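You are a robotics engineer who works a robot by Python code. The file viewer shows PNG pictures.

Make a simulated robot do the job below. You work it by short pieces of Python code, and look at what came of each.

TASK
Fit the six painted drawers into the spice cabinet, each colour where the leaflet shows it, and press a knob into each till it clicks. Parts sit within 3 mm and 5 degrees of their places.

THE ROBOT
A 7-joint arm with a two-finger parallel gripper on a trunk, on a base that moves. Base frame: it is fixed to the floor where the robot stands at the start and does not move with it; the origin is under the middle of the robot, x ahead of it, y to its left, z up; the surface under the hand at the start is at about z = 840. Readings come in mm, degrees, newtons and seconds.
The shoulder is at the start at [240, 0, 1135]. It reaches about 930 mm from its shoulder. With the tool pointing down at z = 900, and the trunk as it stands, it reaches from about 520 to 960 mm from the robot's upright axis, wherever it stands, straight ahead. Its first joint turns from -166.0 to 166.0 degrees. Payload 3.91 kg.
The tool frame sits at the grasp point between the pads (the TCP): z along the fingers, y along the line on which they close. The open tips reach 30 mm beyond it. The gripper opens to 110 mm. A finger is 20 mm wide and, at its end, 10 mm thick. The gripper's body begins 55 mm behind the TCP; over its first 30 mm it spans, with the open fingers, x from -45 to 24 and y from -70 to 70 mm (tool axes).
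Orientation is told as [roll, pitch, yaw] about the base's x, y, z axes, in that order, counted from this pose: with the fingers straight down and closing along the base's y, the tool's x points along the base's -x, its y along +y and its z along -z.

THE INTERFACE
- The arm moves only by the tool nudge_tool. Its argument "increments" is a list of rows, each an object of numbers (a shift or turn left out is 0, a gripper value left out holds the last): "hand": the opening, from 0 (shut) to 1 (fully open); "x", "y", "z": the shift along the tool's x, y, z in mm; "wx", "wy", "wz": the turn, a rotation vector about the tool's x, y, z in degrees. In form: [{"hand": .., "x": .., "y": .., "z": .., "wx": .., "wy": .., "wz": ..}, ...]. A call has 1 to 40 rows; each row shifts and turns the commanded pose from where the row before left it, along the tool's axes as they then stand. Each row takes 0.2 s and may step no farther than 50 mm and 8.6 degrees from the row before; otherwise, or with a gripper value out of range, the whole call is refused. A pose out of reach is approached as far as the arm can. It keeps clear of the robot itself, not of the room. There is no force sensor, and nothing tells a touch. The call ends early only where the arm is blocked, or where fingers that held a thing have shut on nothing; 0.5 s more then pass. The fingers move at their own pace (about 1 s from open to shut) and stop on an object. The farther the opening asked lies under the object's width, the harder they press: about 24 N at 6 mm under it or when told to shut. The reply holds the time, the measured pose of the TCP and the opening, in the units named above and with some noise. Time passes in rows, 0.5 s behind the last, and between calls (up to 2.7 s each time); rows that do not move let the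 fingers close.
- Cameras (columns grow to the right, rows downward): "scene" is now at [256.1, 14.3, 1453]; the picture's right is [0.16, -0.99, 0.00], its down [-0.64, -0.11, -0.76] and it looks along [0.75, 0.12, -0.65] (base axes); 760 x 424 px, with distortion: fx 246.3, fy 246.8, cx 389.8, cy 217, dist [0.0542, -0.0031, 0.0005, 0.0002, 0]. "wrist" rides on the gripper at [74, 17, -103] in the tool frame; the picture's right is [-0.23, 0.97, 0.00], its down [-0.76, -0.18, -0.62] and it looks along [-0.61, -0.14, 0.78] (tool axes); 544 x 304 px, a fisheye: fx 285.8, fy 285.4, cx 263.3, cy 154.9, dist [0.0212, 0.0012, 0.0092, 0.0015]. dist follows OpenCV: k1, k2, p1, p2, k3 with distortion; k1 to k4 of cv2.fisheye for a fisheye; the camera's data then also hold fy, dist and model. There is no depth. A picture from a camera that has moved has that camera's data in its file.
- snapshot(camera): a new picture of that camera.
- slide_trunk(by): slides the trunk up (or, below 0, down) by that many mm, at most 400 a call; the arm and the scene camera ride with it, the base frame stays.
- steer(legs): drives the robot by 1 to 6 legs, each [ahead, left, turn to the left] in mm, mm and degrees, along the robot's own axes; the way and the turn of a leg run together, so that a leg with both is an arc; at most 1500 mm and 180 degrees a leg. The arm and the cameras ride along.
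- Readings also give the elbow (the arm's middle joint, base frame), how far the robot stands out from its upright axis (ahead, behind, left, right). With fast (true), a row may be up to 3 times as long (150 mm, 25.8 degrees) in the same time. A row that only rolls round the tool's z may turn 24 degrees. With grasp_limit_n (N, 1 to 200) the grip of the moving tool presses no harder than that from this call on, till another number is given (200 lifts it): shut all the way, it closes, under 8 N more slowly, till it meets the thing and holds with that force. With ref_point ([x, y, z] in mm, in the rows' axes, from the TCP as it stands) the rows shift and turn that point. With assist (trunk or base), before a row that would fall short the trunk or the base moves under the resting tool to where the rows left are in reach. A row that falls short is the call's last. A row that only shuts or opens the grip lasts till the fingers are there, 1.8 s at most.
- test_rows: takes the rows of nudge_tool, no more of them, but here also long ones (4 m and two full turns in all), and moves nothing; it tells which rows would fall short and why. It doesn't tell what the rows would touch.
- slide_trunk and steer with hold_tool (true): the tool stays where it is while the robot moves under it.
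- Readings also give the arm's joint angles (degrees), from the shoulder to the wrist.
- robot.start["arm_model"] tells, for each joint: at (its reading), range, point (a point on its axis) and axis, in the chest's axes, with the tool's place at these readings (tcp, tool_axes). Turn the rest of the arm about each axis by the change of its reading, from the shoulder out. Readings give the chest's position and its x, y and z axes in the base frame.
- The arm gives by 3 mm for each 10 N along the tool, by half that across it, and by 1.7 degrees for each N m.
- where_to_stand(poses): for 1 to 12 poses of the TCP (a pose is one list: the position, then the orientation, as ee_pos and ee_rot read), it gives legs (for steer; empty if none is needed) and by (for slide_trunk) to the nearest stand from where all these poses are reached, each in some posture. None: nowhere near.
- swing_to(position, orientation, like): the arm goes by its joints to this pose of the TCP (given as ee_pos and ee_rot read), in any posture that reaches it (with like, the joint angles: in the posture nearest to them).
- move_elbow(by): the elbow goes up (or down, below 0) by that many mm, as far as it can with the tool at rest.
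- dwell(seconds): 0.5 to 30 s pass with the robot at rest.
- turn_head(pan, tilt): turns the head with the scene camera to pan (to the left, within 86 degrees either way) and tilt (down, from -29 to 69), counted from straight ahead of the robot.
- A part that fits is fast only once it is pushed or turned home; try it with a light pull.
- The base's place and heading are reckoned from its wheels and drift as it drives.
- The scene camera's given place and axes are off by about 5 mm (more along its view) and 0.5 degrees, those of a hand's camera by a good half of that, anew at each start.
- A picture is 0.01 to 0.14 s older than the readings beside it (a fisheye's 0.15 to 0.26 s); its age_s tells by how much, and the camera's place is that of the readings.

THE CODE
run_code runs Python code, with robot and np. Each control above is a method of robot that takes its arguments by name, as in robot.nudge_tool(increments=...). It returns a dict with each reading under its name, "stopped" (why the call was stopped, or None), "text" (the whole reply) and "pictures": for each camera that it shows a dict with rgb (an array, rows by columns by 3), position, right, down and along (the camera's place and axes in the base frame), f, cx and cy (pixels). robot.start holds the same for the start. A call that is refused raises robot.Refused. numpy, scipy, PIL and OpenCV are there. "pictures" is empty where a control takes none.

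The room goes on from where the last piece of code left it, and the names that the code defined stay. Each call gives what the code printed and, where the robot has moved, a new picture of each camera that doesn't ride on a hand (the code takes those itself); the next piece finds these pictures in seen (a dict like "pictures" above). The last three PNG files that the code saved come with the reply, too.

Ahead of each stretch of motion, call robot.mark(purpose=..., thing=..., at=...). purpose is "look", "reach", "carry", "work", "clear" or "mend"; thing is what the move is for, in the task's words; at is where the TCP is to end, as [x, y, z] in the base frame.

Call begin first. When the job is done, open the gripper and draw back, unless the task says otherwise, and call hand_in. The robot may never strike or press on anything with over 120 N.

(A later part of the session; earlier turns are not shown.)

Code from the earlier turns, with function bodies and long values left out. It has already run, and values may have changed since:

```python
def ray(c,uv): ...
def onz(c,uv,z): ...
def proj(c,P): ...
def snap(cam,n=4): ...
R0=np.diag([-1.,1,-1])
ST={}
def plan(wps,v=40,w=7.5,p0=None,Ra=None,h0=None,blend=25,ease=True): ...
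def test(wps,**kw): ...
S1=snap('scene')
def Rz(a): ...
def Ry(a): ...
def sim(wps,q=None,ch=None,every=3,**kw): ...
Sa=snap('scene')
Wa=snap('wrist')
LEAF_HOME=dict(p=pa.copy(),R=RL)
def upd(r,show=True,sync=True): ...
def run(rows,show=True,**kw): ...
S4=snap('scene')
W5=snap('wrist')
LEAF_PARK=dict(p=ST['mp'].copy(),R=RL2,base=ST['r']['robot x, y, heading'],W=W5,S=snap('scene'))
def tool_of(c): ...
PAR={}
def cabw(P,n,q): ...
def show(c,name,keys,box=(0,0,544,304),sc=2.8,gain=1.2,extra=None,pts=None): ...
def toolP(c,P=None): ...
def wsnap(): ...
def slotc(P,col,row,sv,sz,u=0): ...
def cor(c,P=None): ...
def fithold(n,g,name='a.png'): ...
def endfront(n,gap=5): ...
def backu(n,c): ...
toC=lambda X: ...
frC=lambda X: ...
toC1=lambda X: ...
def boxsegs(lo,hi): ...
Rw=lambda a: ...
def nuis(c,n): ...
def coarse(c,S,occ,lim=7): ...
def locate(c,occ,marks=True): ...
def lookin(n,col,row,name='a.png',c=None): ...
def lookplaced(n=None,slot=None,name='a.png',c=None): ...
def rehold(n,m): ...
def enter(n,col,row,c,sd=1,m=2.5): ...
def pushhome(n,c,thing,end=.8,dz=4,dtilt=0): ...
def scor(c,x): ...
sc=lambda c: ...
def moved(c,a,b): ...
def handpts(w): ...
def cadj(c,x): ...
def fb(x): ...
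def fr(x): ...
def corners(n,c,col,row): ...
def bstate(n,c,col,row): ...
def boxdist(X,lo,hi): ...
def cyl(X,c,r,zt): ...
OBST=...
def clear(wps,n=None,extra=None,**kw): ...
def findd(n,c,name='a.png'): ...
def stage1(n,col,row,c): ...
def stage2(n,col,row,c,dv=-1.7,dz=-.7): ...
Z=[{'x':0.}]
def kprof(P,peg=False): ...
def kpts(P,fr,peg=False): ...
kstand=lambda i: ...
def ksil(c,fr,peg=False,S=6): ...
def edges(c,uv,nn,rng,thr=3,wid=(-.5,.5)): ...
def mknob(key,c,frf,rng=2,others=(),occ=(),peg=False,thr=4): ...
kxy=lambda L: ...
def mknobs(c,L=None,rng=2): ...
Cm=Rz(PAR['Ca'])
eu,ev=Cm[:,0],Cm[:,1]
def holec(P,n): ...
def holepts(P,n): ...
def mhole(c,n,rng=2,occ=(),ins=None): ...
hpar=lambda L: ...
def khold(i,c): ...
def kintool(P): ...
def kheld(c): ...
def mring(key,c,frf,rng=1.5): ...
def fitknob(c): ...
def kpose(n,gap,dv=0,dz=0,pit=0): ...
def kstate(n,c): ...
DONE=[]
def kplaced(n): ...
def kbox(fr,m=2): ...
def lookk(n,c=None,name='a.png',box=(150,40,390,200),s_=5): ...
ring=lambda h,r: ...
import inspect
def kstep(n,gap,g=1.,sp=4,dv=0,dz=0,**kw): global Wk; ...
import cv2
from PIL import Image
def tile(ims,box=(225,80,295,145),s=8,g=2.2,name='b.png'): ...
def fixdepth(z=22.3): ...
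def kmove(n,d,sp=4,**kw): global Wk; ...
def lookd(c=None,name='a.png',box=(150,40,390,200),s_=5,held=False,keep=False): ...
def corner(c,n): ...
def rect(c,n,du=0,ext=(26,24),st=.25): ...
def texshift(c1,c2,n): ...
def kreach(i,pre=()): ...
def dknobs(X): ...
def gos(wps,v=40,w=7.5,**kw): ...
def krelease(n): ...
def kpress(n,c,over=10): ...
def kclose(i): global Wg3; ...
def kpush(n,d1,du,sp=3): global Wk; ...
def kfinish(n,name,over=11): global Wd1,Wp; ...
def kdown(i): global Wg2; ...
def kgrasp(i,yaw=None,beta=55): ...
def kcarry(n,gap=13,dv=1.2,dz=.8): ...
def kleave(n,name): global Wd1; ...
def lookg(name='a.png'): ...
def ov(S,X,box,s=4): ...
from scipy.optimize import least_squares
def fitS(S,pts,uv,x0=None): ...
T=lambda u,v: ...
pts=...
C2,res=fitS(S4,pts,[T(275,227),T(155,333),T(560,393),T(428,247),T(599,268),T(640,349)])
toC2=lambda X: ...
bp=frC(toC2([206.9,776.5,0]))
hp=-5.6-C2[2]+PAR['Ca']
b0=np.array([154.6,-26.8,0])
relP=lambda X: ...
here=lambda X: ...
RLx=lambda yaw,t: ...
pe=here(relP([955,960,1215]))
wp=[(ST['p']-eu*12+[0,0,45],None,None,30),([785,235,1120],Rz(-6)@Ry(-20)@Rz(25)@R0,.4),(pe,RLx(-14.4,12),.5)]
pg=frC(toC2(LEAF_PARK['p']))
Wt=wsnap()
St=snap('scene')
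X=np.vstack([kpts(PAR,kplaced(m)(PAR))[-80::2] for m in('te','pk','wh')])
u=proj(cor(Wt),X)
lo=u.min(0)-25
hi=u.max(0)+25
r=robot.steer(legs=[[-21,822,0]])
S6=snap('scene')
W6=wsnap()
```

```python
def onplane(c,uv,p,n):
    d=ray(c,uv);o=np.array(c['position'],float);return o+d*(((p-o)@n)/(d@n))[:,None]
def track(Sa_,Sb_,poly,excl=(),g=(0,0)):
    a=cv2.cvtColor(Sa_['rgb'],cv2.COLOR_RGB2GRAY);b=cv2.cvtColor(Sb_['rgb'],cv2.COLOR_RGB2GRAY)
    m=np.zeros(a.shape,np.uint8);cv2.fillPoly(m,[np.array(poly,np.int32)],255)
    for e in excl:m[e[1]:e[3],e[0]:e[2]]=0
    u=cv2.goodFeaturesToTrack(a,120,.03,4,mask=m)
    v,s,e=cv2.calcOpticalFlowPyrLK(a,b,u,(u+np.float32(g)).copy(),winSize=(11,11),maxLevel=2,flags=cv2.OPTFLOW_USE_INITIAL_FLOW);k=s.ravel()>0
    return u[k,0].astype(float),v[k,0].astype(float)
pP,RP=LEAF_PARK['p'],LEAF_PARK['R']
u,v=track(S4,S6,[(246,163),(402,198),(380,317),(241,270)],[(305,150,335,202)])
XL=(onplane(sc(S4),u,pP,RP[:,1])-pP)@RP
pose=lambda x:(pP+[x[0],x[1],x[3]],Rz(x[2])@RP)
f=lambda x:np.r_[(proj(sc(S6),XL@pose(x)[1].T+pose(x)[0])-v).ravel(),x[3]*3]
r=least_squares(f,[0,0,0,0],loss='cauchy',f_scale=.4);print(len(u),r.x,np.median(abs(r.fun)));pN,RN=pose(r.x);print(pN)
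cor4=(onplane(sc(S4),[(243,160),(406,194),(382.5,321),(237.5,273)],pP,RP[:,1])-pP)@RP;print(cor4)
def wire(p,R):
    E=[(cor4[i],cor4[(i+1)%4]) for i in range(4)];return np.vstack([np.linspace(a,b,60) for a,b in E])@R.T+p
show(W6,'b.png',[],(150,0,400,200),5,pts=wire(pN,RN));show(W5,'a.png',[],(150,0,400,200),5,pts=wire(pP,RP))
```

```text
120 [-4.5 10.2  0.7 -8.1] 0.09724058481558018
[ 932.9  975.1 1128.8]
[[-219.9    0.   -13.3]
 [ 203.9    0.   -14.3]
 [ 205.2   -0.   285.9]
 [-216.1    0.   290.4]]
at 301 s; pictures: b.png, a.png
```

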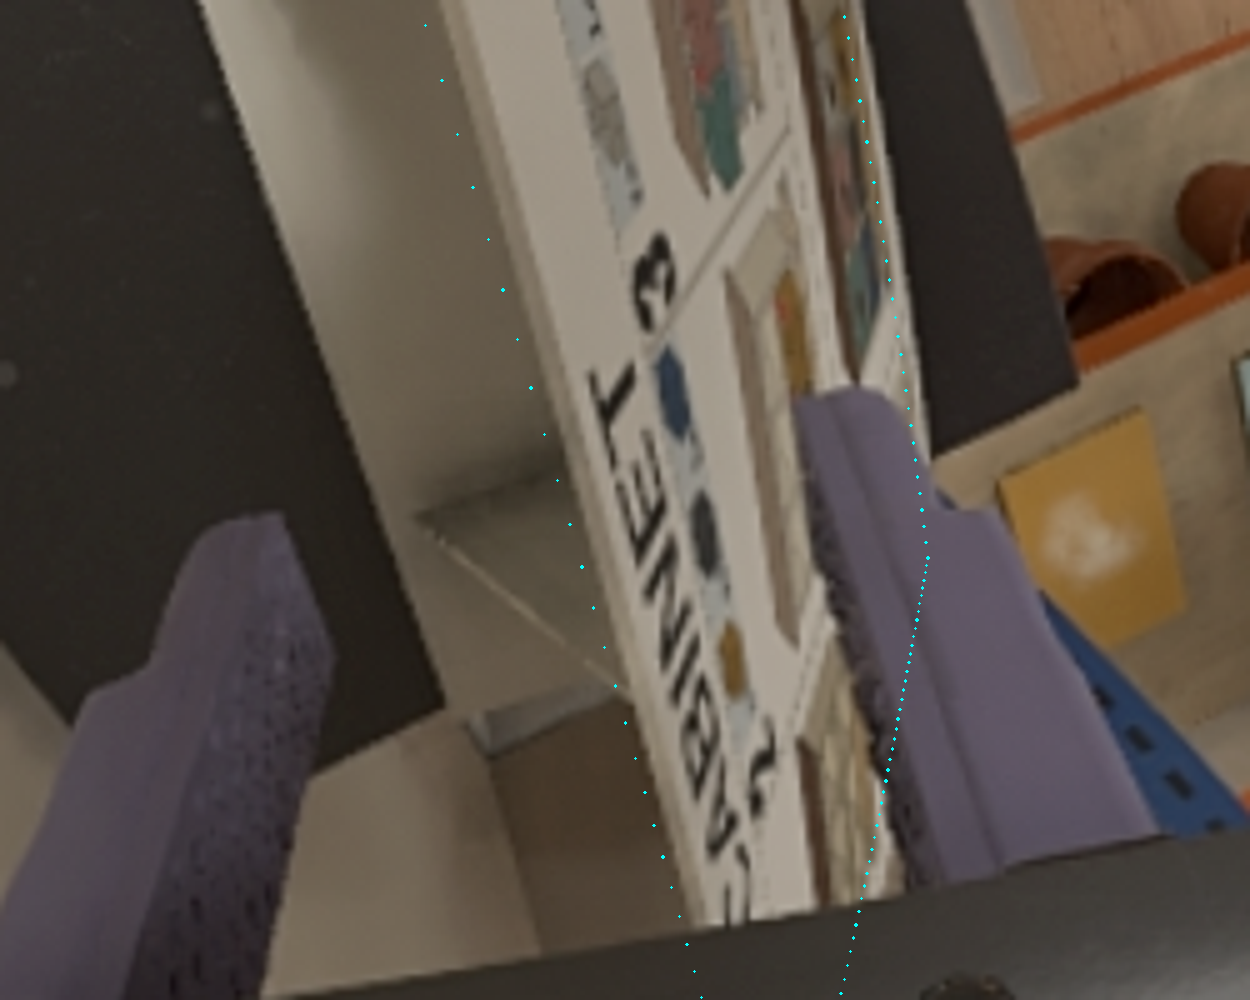

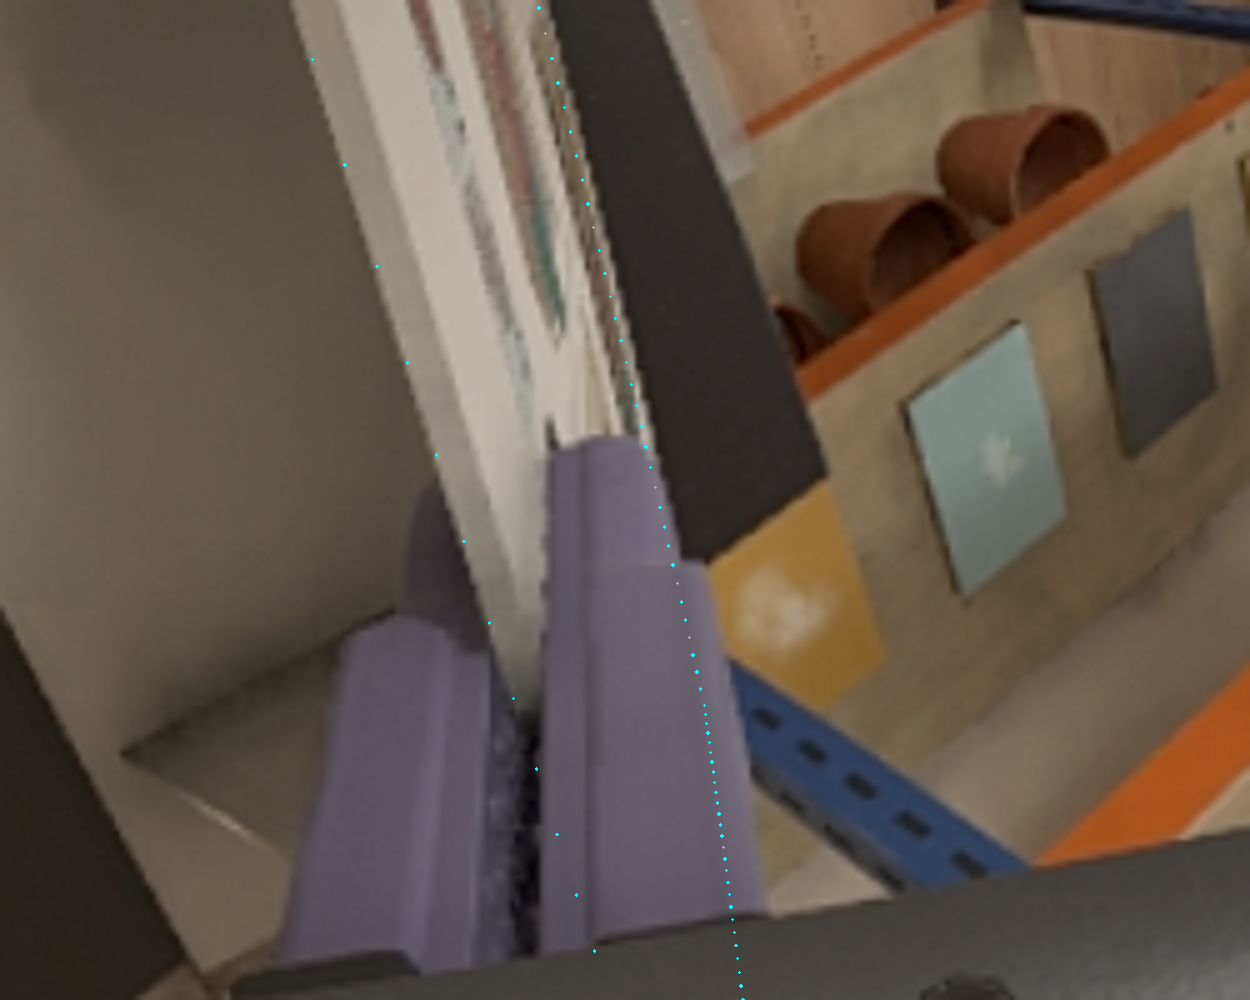

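```python
p4=pP+[0,0,9.0]
XL=(onplane(sc(S4),u,p4+RP[:,1]*1.5,RP[:,1])-p4)@RP
r=least_squares(f,[0,0,0,0],loss='cauchy',f_scale=.4);print(r.x,np.median(abs(r.fun)));pN,RN=pose(r.x);print(pN)
cor4=(onplane(sc(S4),[(243,160),(406,194),(382.5,321),(237.5,273)],p4+RP[:,1]*1.5,RP[:,1])-p4)@RP;print(cor4)
T=lambda a,b:(150+a/5-.5,b/5-.5)
# top edge, mid thickness, in the old (held) and the new wrist picture
e5=onplane(cor(W5),[T(318,0),T(492,600)],pP,RP[:,1]);print('old',(e5-pP)@RP)
e6=onz(cor(W6),[T(452,0),T(712,920)],pP[2]+8.7);print('new',(e6-pN)@RN)
b5=onz(cor(W5),[T(552,0),T(680,555)],pP[2]-253);b6=onz(cor(W6),[T(862,0),T(932,455)],pP[2]-253);print((b5-pP)@RP,(b6-pN)@RN)
g5=onz(cor(W5),[T(122,752)],pP[2]-253);g6=onz(cor(W6),[T(414,516)],pP[2]-253);print(Rz(-15.5).T@(g5-pP),Rz(-14.8).T@(g6-pN))
r6=onz(cor(W6),[T(200,0),T(445,707)],pP[2]-253);print('rear edge',(r6-pN)@Rz(-14.8))
ra=onz(cor(Wa),[(122,60),(186,196)],843);print('rear edge at home',toC1(ra))
```

```text
[-4.4 10.3  0.7  0.9] 0.09542879369251978
[ 933.   975.2 1137.8]
[[-213.6    1.5   -6.1]
 [ 205.2    1.5   -7.2]
 [ 206.5    1.5  289.6]
 [-209.8    1.5  294. ]]
old [[ 63.1  -0.   -6.4]
 [ 17.   -0.  -10.4]]
new [[ 55.8   0.9  -8.5]
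 [-96.1   2.3  -7.7]]
[[  20.1    3.6  294.2]
 [-158.1    2.7  293.7]] [[  -3.8    2.3  294.5]
 [-169.6    2.4  294.5]]
[  33.4  129.6 -253. ] [  34.   131.6 -253.9]
rear edge [[  44.3  -50.1 -253.9]
 [  46.2  208.1 -253.9]]
rear edge at home [[-55.  102.7 843. ]
 [-45.4 329.3 843. ]]
at 301 s; pictures: none, as the robot has not moved
```

```python
pG=pN+RN[:,1]*1.4;pG[2]=1137.5;yw=-14.8
wp=[(pG+[27,-7.3,48],RLx(yw,24),.42,20),(pG-RN[:,2]*15,RN,.3,16),(pG,RN,.3,10)]
print(test(wp,w=6)['text'])
gos(wp,w=6)
W7=wsnap();show(W7,'b.png',[],(150,0,400,200),5,pts=wire(pN,RN))
tp,tR=toolP(W7);print(tR.T@(pG-tp))
```

```text
8 rows
every row is in reach
None t 303.3 pos [931.6, 976.5, 1139.5] rot [30.0, -0.1, 75.2] w 33.4 err [-0.2  1.   2. ] [ 0.1 -0.   0. ] 
   q [10.1, 106.3, -85.2, 64.5, 132.3, -111.5, -15.8] elb [780.8, 700.8, 1238.2] chest [340.8, 765.5, 1134.1] base [202.2, 782.6, -5.1]
[ 1.2 -1.2  0.6]
at 303 s; pictures: scene, b.png
```

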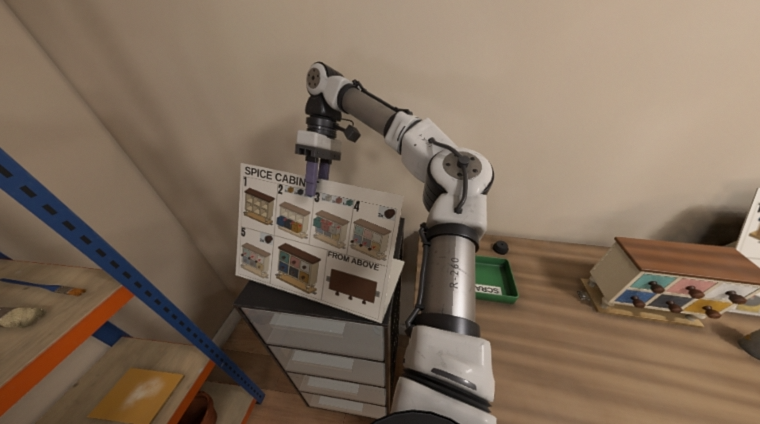

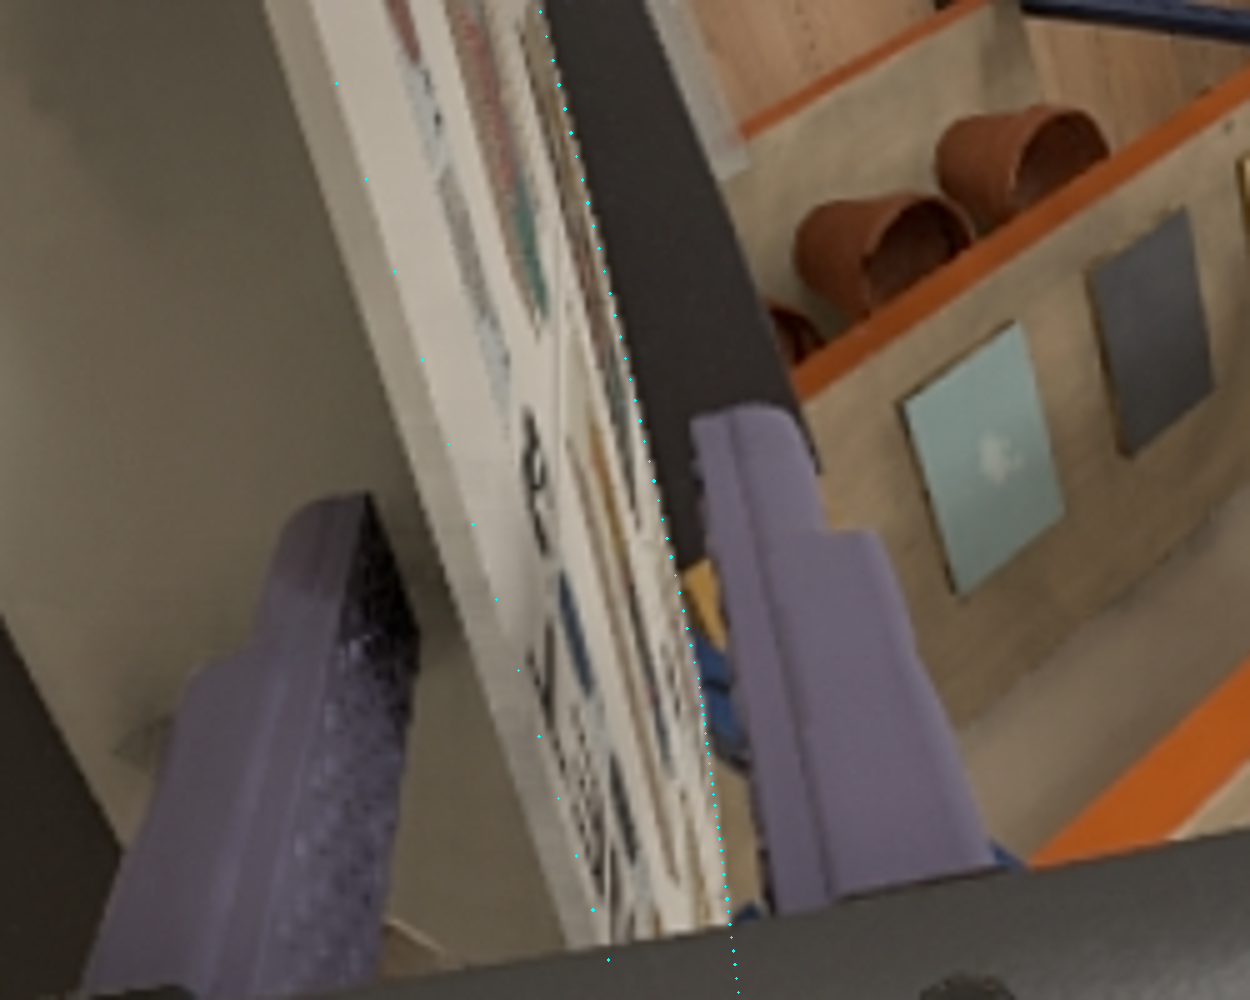

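```python
run([{'hand':0.0}]+Z)
W8=wsnap();Image.fromarray(np.hstack([W5['rgb'][:200,150:400],W8['rgb'][:200,150:400]])).resize((1500,600),Image.BICUBIC).save('b.png')
print('post',onz(sc(S6),[(260,400)],0))
b6_=np.array([202.2,782.6,0]);pc=b6_+Rz(-5.1)@relP([809,870,1180]);Rc=RLx(-5.0,30)
LP=np.array([[-214,0,-10],[210,0,-10],[210,0,294],[-214,0,294]],float);LP=np.r_[LP,(np.array([[46,212,-256],[46,-212,-256]]))@RLx(0,30)]
wp=[(ST['p']+[0,0,22],None,None,10),(ST['p']+[-25,-18,38],RLx(-13,30),None,20),(pc,Rc,None,24)]
for p,R,h in plan(wp,w=3)[::2]:print(p,(LP@R.T+p)[[2,3,4,5]].round(0).tolist())
print(test(wp,w=3)['text'])
print('cab in this frame',Rz(-5.1).T@(pN+Rz(.7)@(np.array([C2[0],C2[1],0])-pP)-b6_))
```

```text
None t 304.3 pos [931.7, 976.5, 1139.0] rot [29.9, -0.2, 75.2] w 2.8 err [-0.1  1.   1.5] [ 0.2 -0.1  0. ] 
   q [10.1, 106.3, -85.2, 64.6, 132.2, -111.5, -15.8] elb [781.5, 698.5, 1237.9] chest [340.9, 765.5, 1134.1] base [202.2, 782.6, -5.1]
post [ 777.7 1403.8    0. ]
[ 931.8  975.5 1141.3] [[736.0, 810.0, 887.0], [844.0, 1220.0, 887.0], [1031.0, 1169.0, 885.0], [922.0, 759.0, 885.0]]
[ 929.1  973.6 1160. ] [[734.0, 807.0, 905.0], [841.0, 1218.0, 905.0], [1027.0, 1167.0, 904.0], [920.0, 757.0, 904.0]]
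[ 902.   954.  1175.2] [[713.0, 781.0, 921.0], [805.0, 1195.0, 921.0], [993.0, 1151.0, 919.0], [901.0, 737.0, 919.0]]
[ 865.5  927.1 1177.3] [[685.0, 745.0, 923.0], [757.0, 1163.0, 923.0], [947.0, 1128.0, 921.0], [875.0, 710.0, 921.0]]
[ 828.7  899.9 1178.9] [[657.0, 709.0, 924.0], [709.0, 1130.0, 924.0], [900.0, 1105.0, 923.0], [849.0, 684.0, 923.0]]
[ 803.5  881.4 1180. ] [[639.0, 685.0, 925.0], [676.0, 1107.0, 925.0], [868.0, 1089.0, 924.0], [831.0, 666.0, 924.0]]
11 rows
every row is in reach
cab in this frame [ 688.2 -565.8    0.9]
at 304 s; pictures: scene, b.png
```

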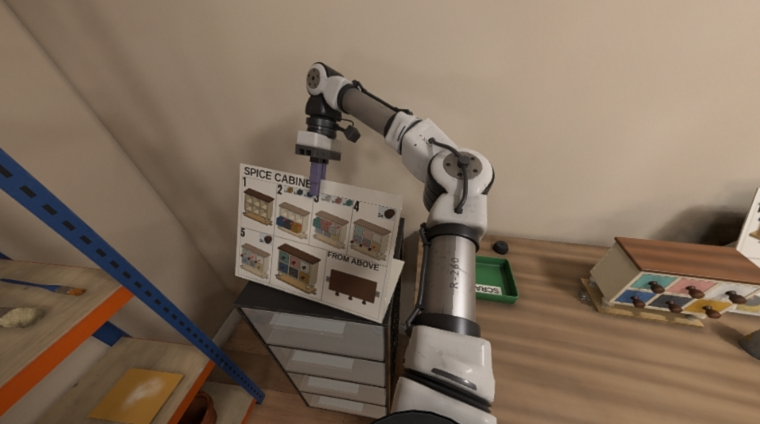

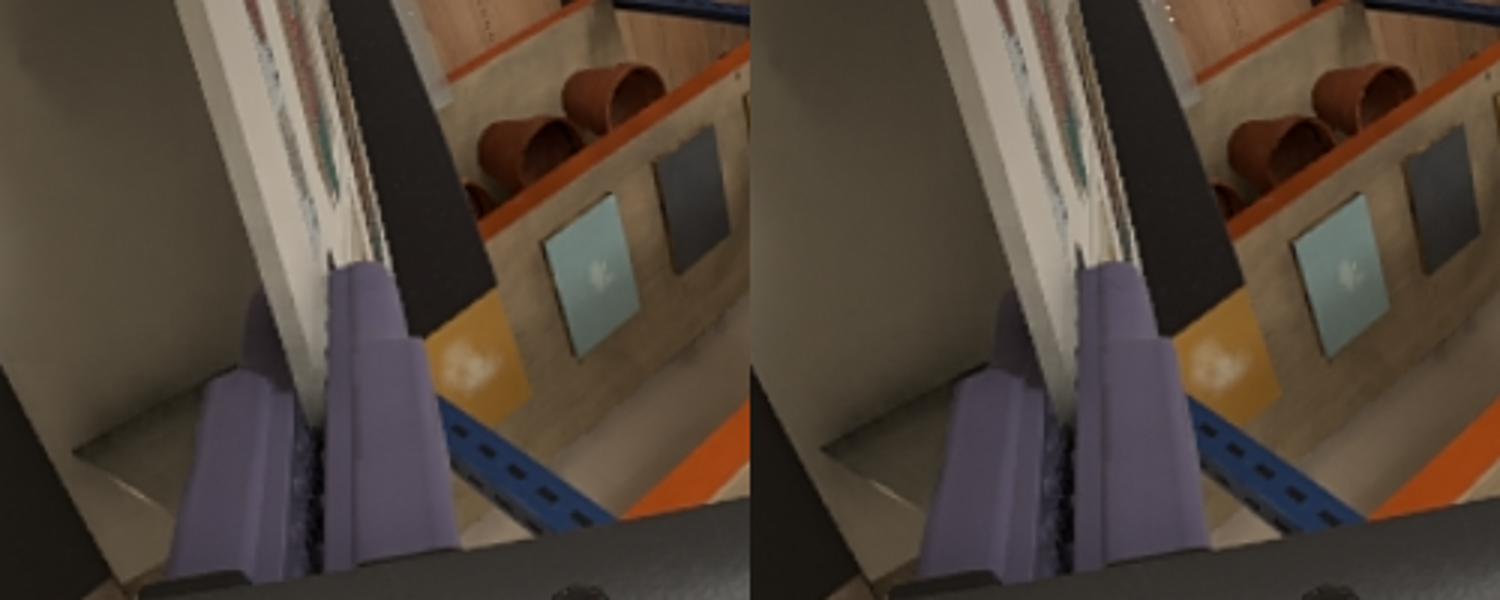

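```python
hc=toC1(LEAF_HOME['p'])
robot.mark(purpose='carry',thing='leaflet',at=frC(hc).round().tolist())
gos(wp,w=3)
S7=snap('scene');W9=wsnap();Image.fromarray(np.hstack([W8['rgb'],W9['rgb']])).resize((1632,456),Image.BICUBIC).save('b.png')
Image.fromarray(S7['rgb'][220:350,560:760]).resize((1200,780),Image.BICUBIC).save('a.png')
```

```text
None t 307.1 pos [802.2, 879.7, 1179.1] rot [30.0, -0.1, 85.1] w 2.8 err [-1.3 -1.7 -0.9] [ 0.1 -0.   0.1] 
   q [33.5, 109.5, -73.4, 97.8, 142.1, -111.4, -11.7] elb [726.0, 572.4, 1264.5] chest [340.9, 765.5, 1133.7] base [202.2, 782.6, -5.1]
at 307 s; pictures: scene, b.png, a.png
```

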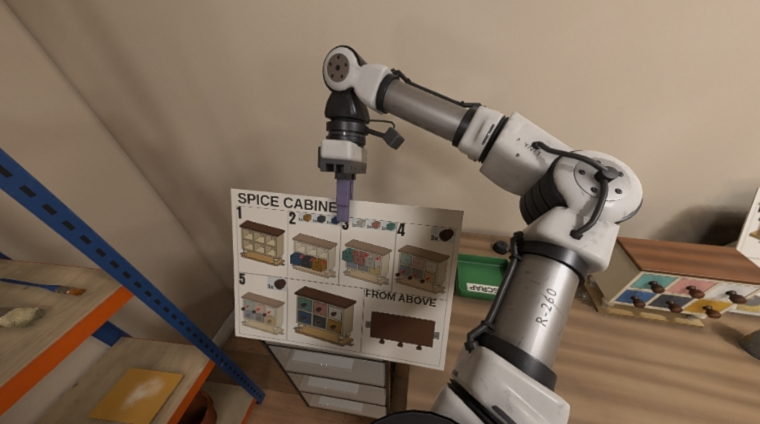

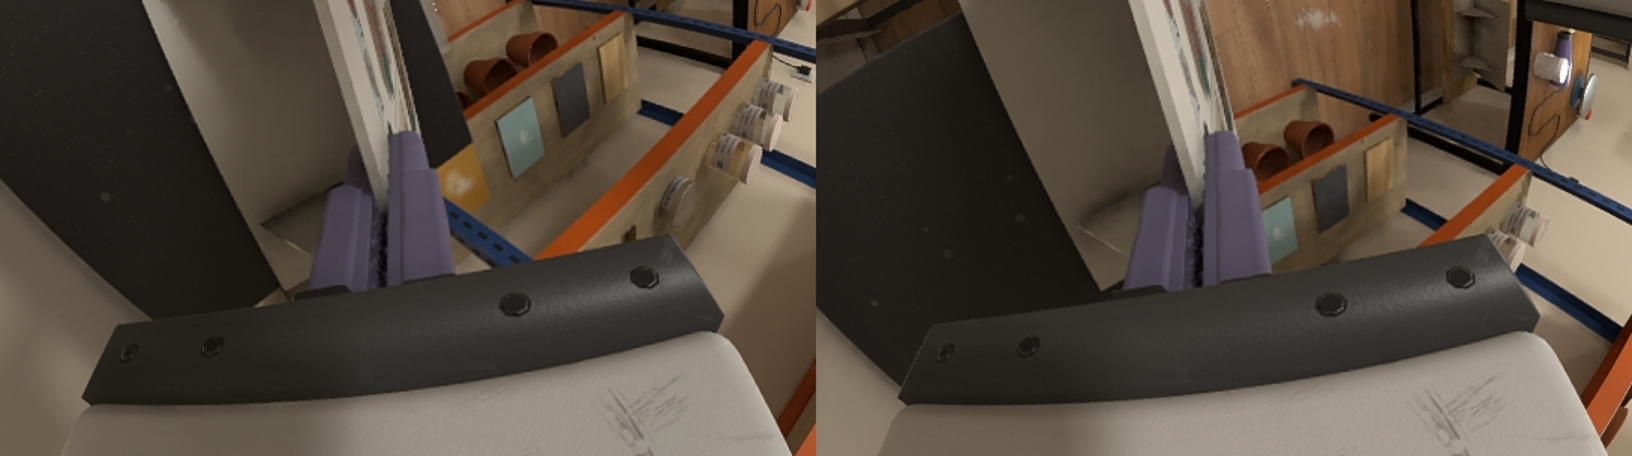

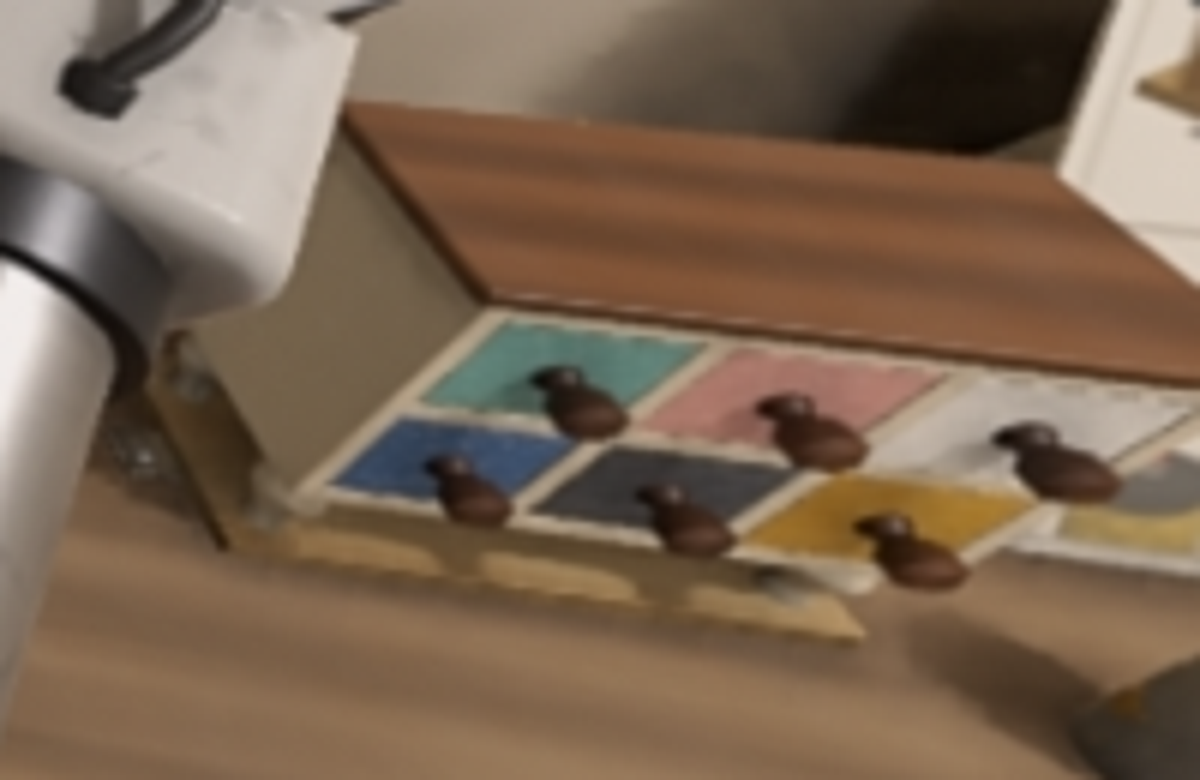

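```python
T=lambda u,v:(560+u/6-.5,220+v/6-.5)
pts=[slotc(PAR,1,1,1,1),slotc(PAR,1,0,1,0),slotc(PAR,1,1,-1,1),slotc(PAR,0,1,1,1),slotc(PAR,0,1,-1,1),slotc(PAR,-1,0,-1,1),slotc(PAR,1,1,1,0),slotc(PAR,-1,0,1,0)]
C3,res=fitS(S7,pts,[T(510,318),T(327,487),T(710,343),T(735,346),T(950,375),T(1043,500),T(418,403),T(742,538)],[830,160,-4.6]);print(C3,res)
toC3=lambda X:(np.array(X,float)-[C3[0],C3[1],0])@Rz(C3[2])
print('tcp',toC3(ST['mp']),'home',hc)
d=Rz(-5.1).T@Rz(C3[2])@(hc+[-24,14,0]-toC3(ST['mp']));print('leg',d)
Rh=Cm@Rz(-PAR['C1a'])@LEAF_HOME['R']
for off in([0,0,0],[-24,14,84],[-24,-15,84]):
    X=np.vstack([np.linspace(LP[a],LP[b],40) for a,b in((1,2),(2,3),(2,5),(4,5),(0,1))])@Rh.T+frC(hc+off)
    print(off,{k:int(f_(X).min()) for k,f_ in OBST.items()})
```

```text
[836.  156.6  -4.8] [ 0.2  0.   0.3 -0.7  0.3  0.1  0.7  0.2  0.3 -0.  -0.1  0.1  0.4 -0.5 -2.2  0.8 -0.1]
tcp [ -94.1  717.7 1179.1] home [-101.3  116.3 1096.2]
leg [ -28.  -587.6  -82.9]
[0, 0, 0] {'cab': 55, 'sleeve': 65, 'rod': 236, 'post': 45, 'table': 0, 'leaf2': 125, 'pot': 522, 'handle': 94, 'cap': 8, 'knobs': 74}
[-24, 14, 84] {'cab': 79, 'sleeve': 87, 'rod': 250, 'post': 59, 'table': 84, 'leaf2': 187, 'pot': 537, 'handle': 108, 'cap': 66, 'knobs': 56}
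[-24, -15, 84] {'cab': 79, 'sleeve': 61, 'rod': 221, 'post': 30, 'table': 84, 'leaf2': 174, 'pot': 508, 'handle': 79, 'cap': 66, 'knobs': 56}
at 307 s; pictures: none, as the robot has not moved
```

```python
r=robot.steer(legs=[[-28,-585,0]]);upd(r);print(r['text'][:300] if r['stopped'] else '')
S8=snap('scene');W10=wsnap()
Image.fromarray(np.vstack([Sa['rgb'][150:,130:660],S8['rgb'][150:,130:660]])).resize((1325,1370),Image.LANCZOS).save('a.png')
Image.fromarray(np.hstack([Wa['rgb'][:,:330],W10['rgb'][:,:330]])).resize((1650,760),Image.BICUBIC).save('b.png')
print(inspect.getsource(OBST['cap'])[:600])
```

```text
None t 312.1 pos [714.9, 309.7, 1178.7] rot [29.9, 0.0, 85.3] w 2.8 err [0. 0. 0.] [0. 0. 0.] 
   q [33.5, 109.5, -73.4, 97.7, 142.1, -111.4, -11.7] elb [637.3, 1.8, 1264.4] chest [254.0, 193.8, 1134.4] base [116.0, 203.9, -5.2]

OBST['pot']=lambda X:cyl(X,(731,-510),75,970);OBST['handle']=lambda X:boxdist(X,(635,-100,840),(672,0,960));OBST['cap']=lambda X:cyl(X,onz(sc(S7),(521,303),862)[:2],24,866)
at 312 s; pictures: scene, a.png, b.png
```

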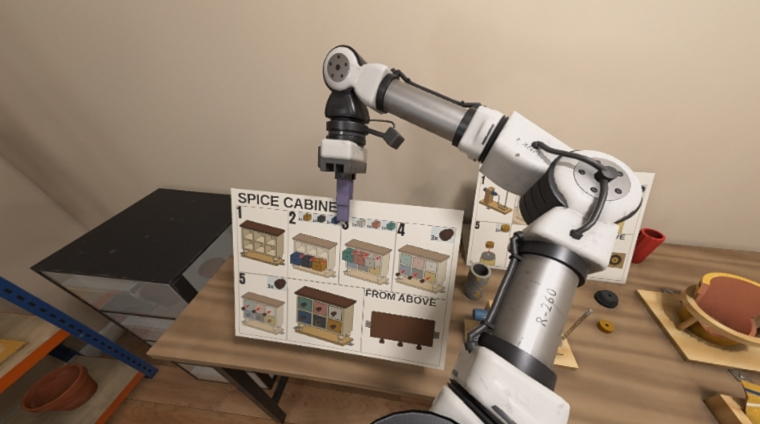

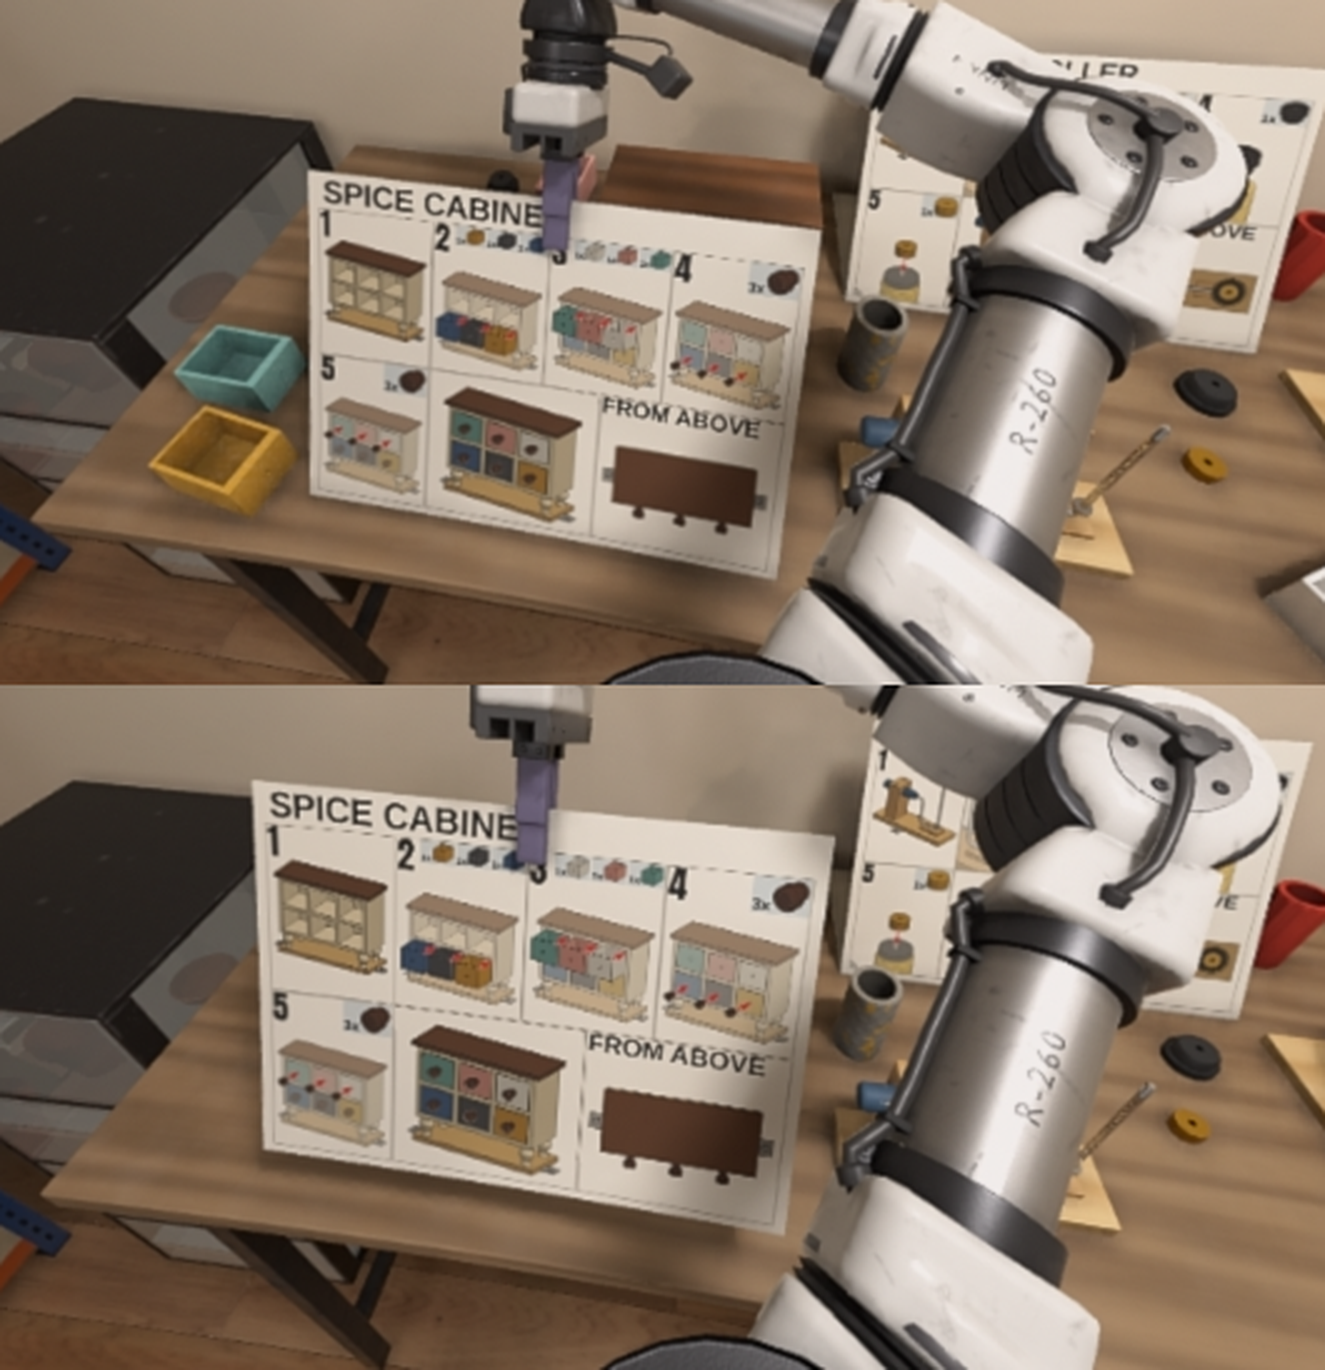

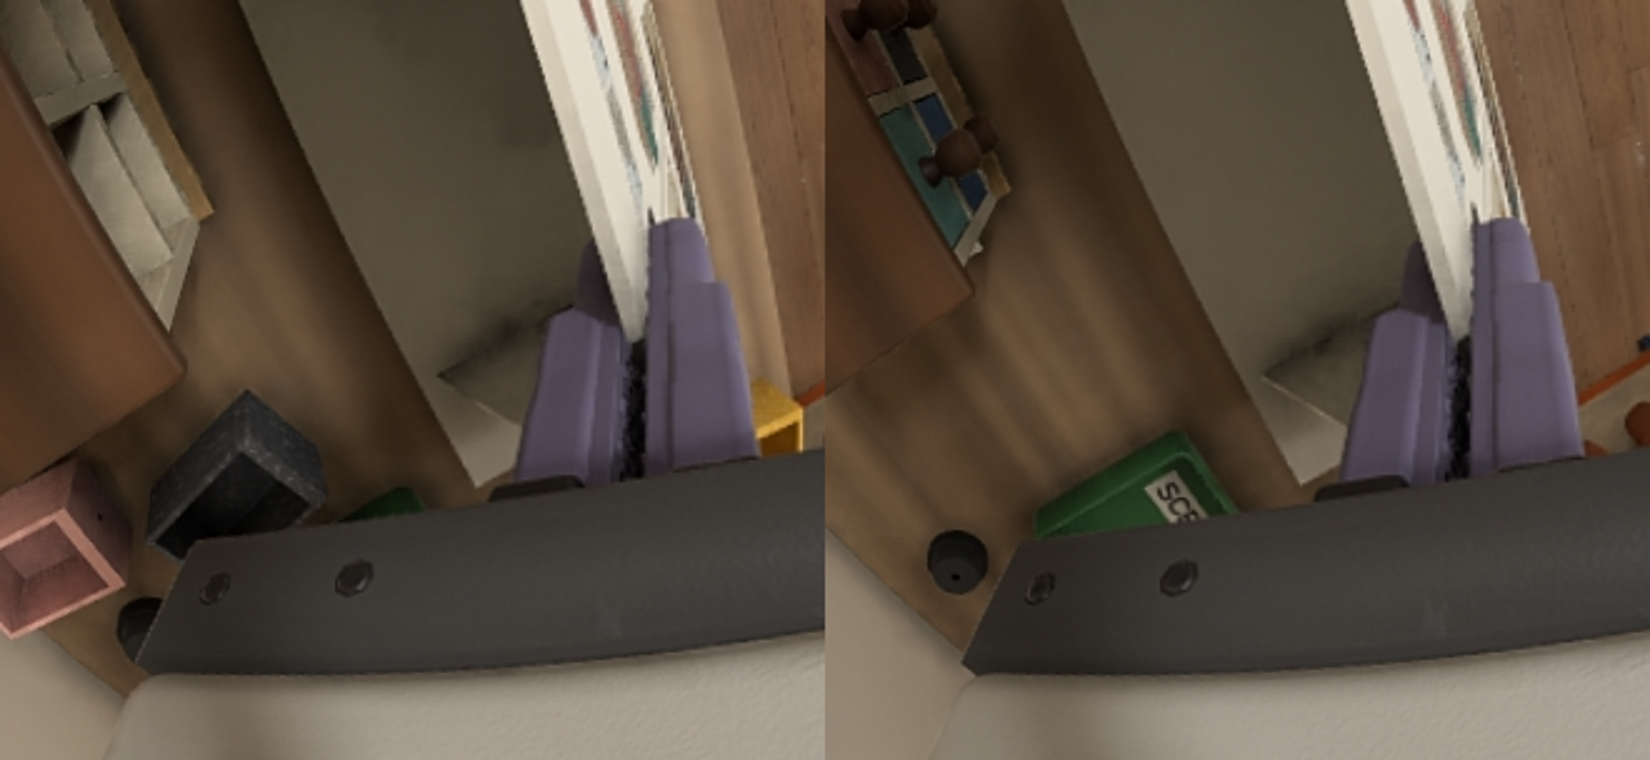

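```python
Tw=lambda a,b:(a/2.5-.5,b/2.5-.5)
A=[onz(cor(Wa),[Tw(186,372)],1014),onz(cor(Wa),[Tw(214,212)],846)];B=[onz(cor(W10),[Tw(973-825,292)],1014),onz(cor(W10),[Tw(1011-825,190)],846)]
Ts=lambda a,b:(130+a/2.5-.5,150+b/2.5-.5)
for a,b,z in(((34,521),(41,1194),840),((884,315),(879,984),940),((1208,463),(1192,1123),850),((1133,574),(1121,1231),842),((1284,370),(1267,1035),848),((75,99),(75,782),882),((1256,352),(1238,1019),840)):
    A.append(onz(sc(Sa),[Ts(*a)],z));B.append(onz(sc(S8),[Ts(b[0],b[1]-685)],z))
A=np.array(A);B=np.array(B);print((B-A).round(1))
h0=LEAF_HOME['p'];g=lambda x:(((A-h0)@Rz(x[2]).T+h0+[x[0],x[1],0])-B)[:,:2].ravel()
r=least_squares(g,[0,0,0]);print(r.x,abs(r.fun).max())
ph=h0+[r.x[0],r.x[1],0];Rh=Rz(r.x[2])@LEAF_HOME['R'];print(ph,ST['mp'],tool_of(Wa)[0])
S0=robot.start['pictures']['scene']
print('start corners',onz(sc(S0),[(237.5,278),(378,311.5)],841),'S1',onz(sc(S1),[(253,349),(441,383)],841),'model',(LP@LEAF_HOME['R'].T+h0)[[3,2]])
```

```text
[[ -4.9  14.    0. ]
 [ -4.4  14.1   0. ]
 [-10.1  14.4   0. ]
 [  3.2  13.7   0. ]
 [  8.5  12.8   0. ]
 [  5.1  11.1   0. ]
 [  9.5  13.7   0. ]
 [-15.8  18.9   0. ]
 [  8.2  17.    0. ]]
[-2.9 13.5  0.9] 3.4087516626703973
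[ 736.4  303.5 1096.2] [ 714.9  309.7 1178.7] [ 741.   289.5 1096.5]
start corners [[616.8 521.9 841. ]
 [580.5 101.6 841. ]] S1 [[612.  517.5 841. ]
 [573.6  93.7 841. ]] model [[613.5 517.1 841.6]
 [572.8  95.1 841.6]]
at 312 s; pictures: none, as the robot has not moved
```

```python
pt=ph+[-1,1,0]
wp=[(pt+[-3,1,22],Rh,None,22),(pt+[0,0,6],Rh,None,10),(pt+[0,0,-.5],Rh,None,3.5)]
print(test(wp)['text'])
gos(wp)
S9=snap('scene');W11=wsnap()
Image.fromarray(np.vstack([S1['rgb'][150:,130:660],S9['rgb'][150:,130:660]])).resize((1325,1370),Image.LANCZOS).save('a.png')
Image.fromarray(np.hstack([Wa['rgb'][:,:330],W11['rgb'][:,:330]])).resize((1650,760),Image.BICUBIC).save('b.png')
```

```text
8 rows
every row is in reach
None t 314.1 pos [736.2, 304.8, 1097.7] rot [29.9, -0.2, 85.2] w 2.8 err [0.8 0.3 2. ] [ 0.2 -0.1 -0.2] 
   q [33.3, 102.3, -79.6, 100.0, 133.2, -107.5, -15.2] elb [645.4, -9.3, 1219.0] chest [254.1, 193.7, 1134.5] base [116.0, 203.9, -5.2]
at 314 s; pictures: scene, a.png, b.png
```

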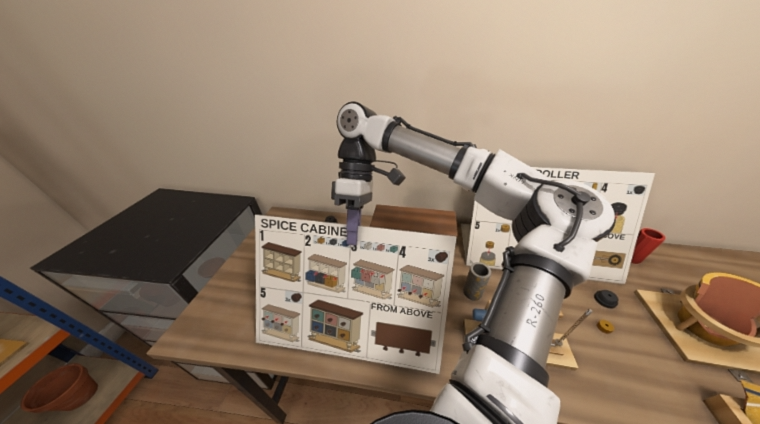

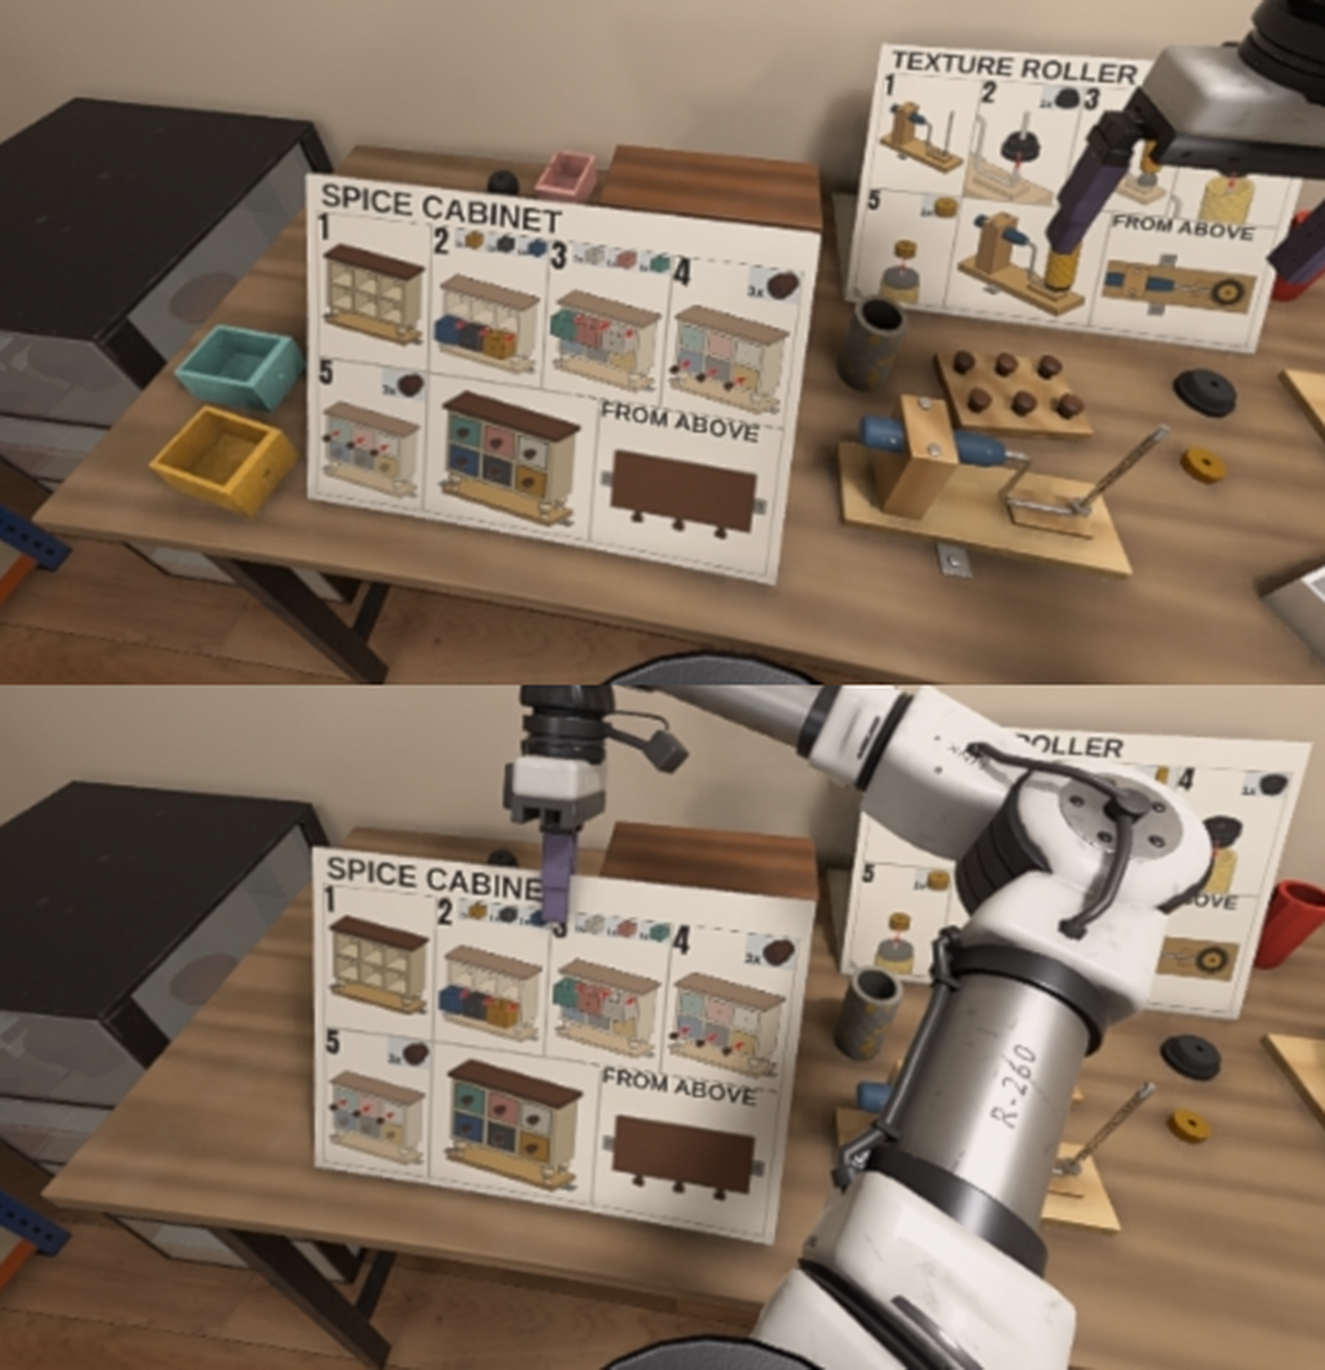

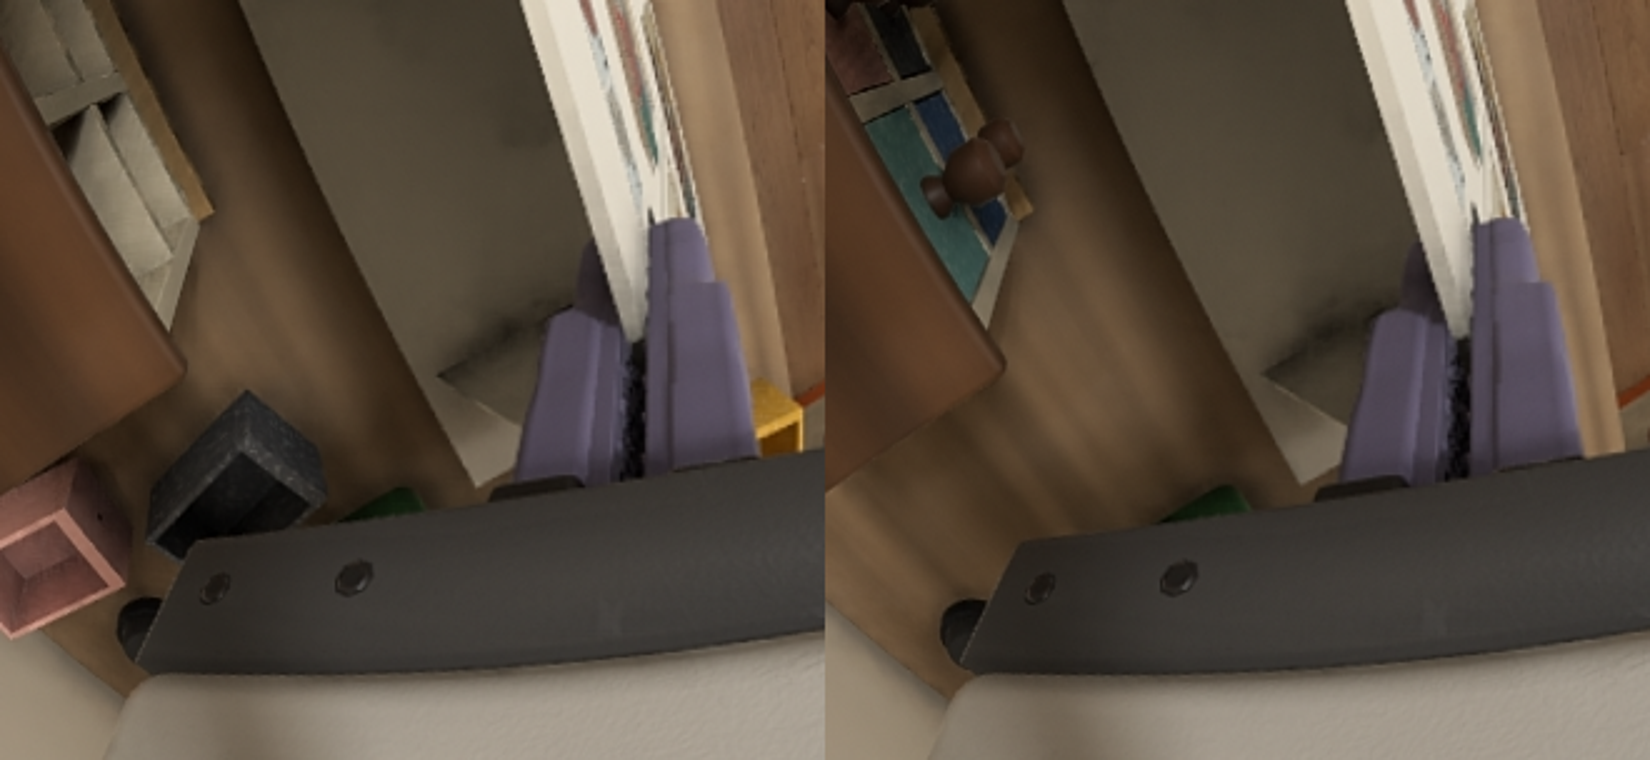

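```python
p0=ST['p'].copy();Rc=ST['R'].copy()
wp=[(p0-Rc[:,2]*50,None,.5,20),(p0+[28,-25,95],RLx(-4.6,18),.8),([700,120,1235],RLx(-4.6,-5),1.)]
t=test(wp,h0=.35);print(t['text'])
if 'every row' in t['text']:
    robot.mark(purpose='clear',thing='leaflet',at=[700,120,1235])
    run([{'hand':.35}],show=False)
    gos(wp)
    S10=snap('scene');W12=wsnap()
    Image.fromarray(S10['rgb']).resize((1520,848),Image.LANCZOS).save('a.png')
    Image.fromarray((255*(W12['rgb']/255.)**.7).astype(np.uint8)).resize((1632,912),Image.BICUBIC).save('b.png')
```

```text
10 rows
every row is in reach
None t 317.7 pos [699.9, 120.2, 1234.9] rot [-5.2, 0.1, 85.1] w 109.8 err [-0.1  0.2 -0.1] [-0.1 -0.2 -0.3] 
   q [69.3, 110.7, -52.1, 113.9, 122.3, -109.9, -32.7] elb [465.3, -124.4, 1280.1] chest [254.6, 195.2, 1132.8] base [116.0, 203.9, -5.2]
at 318 s; pictures: scene, a.png, b.png
```

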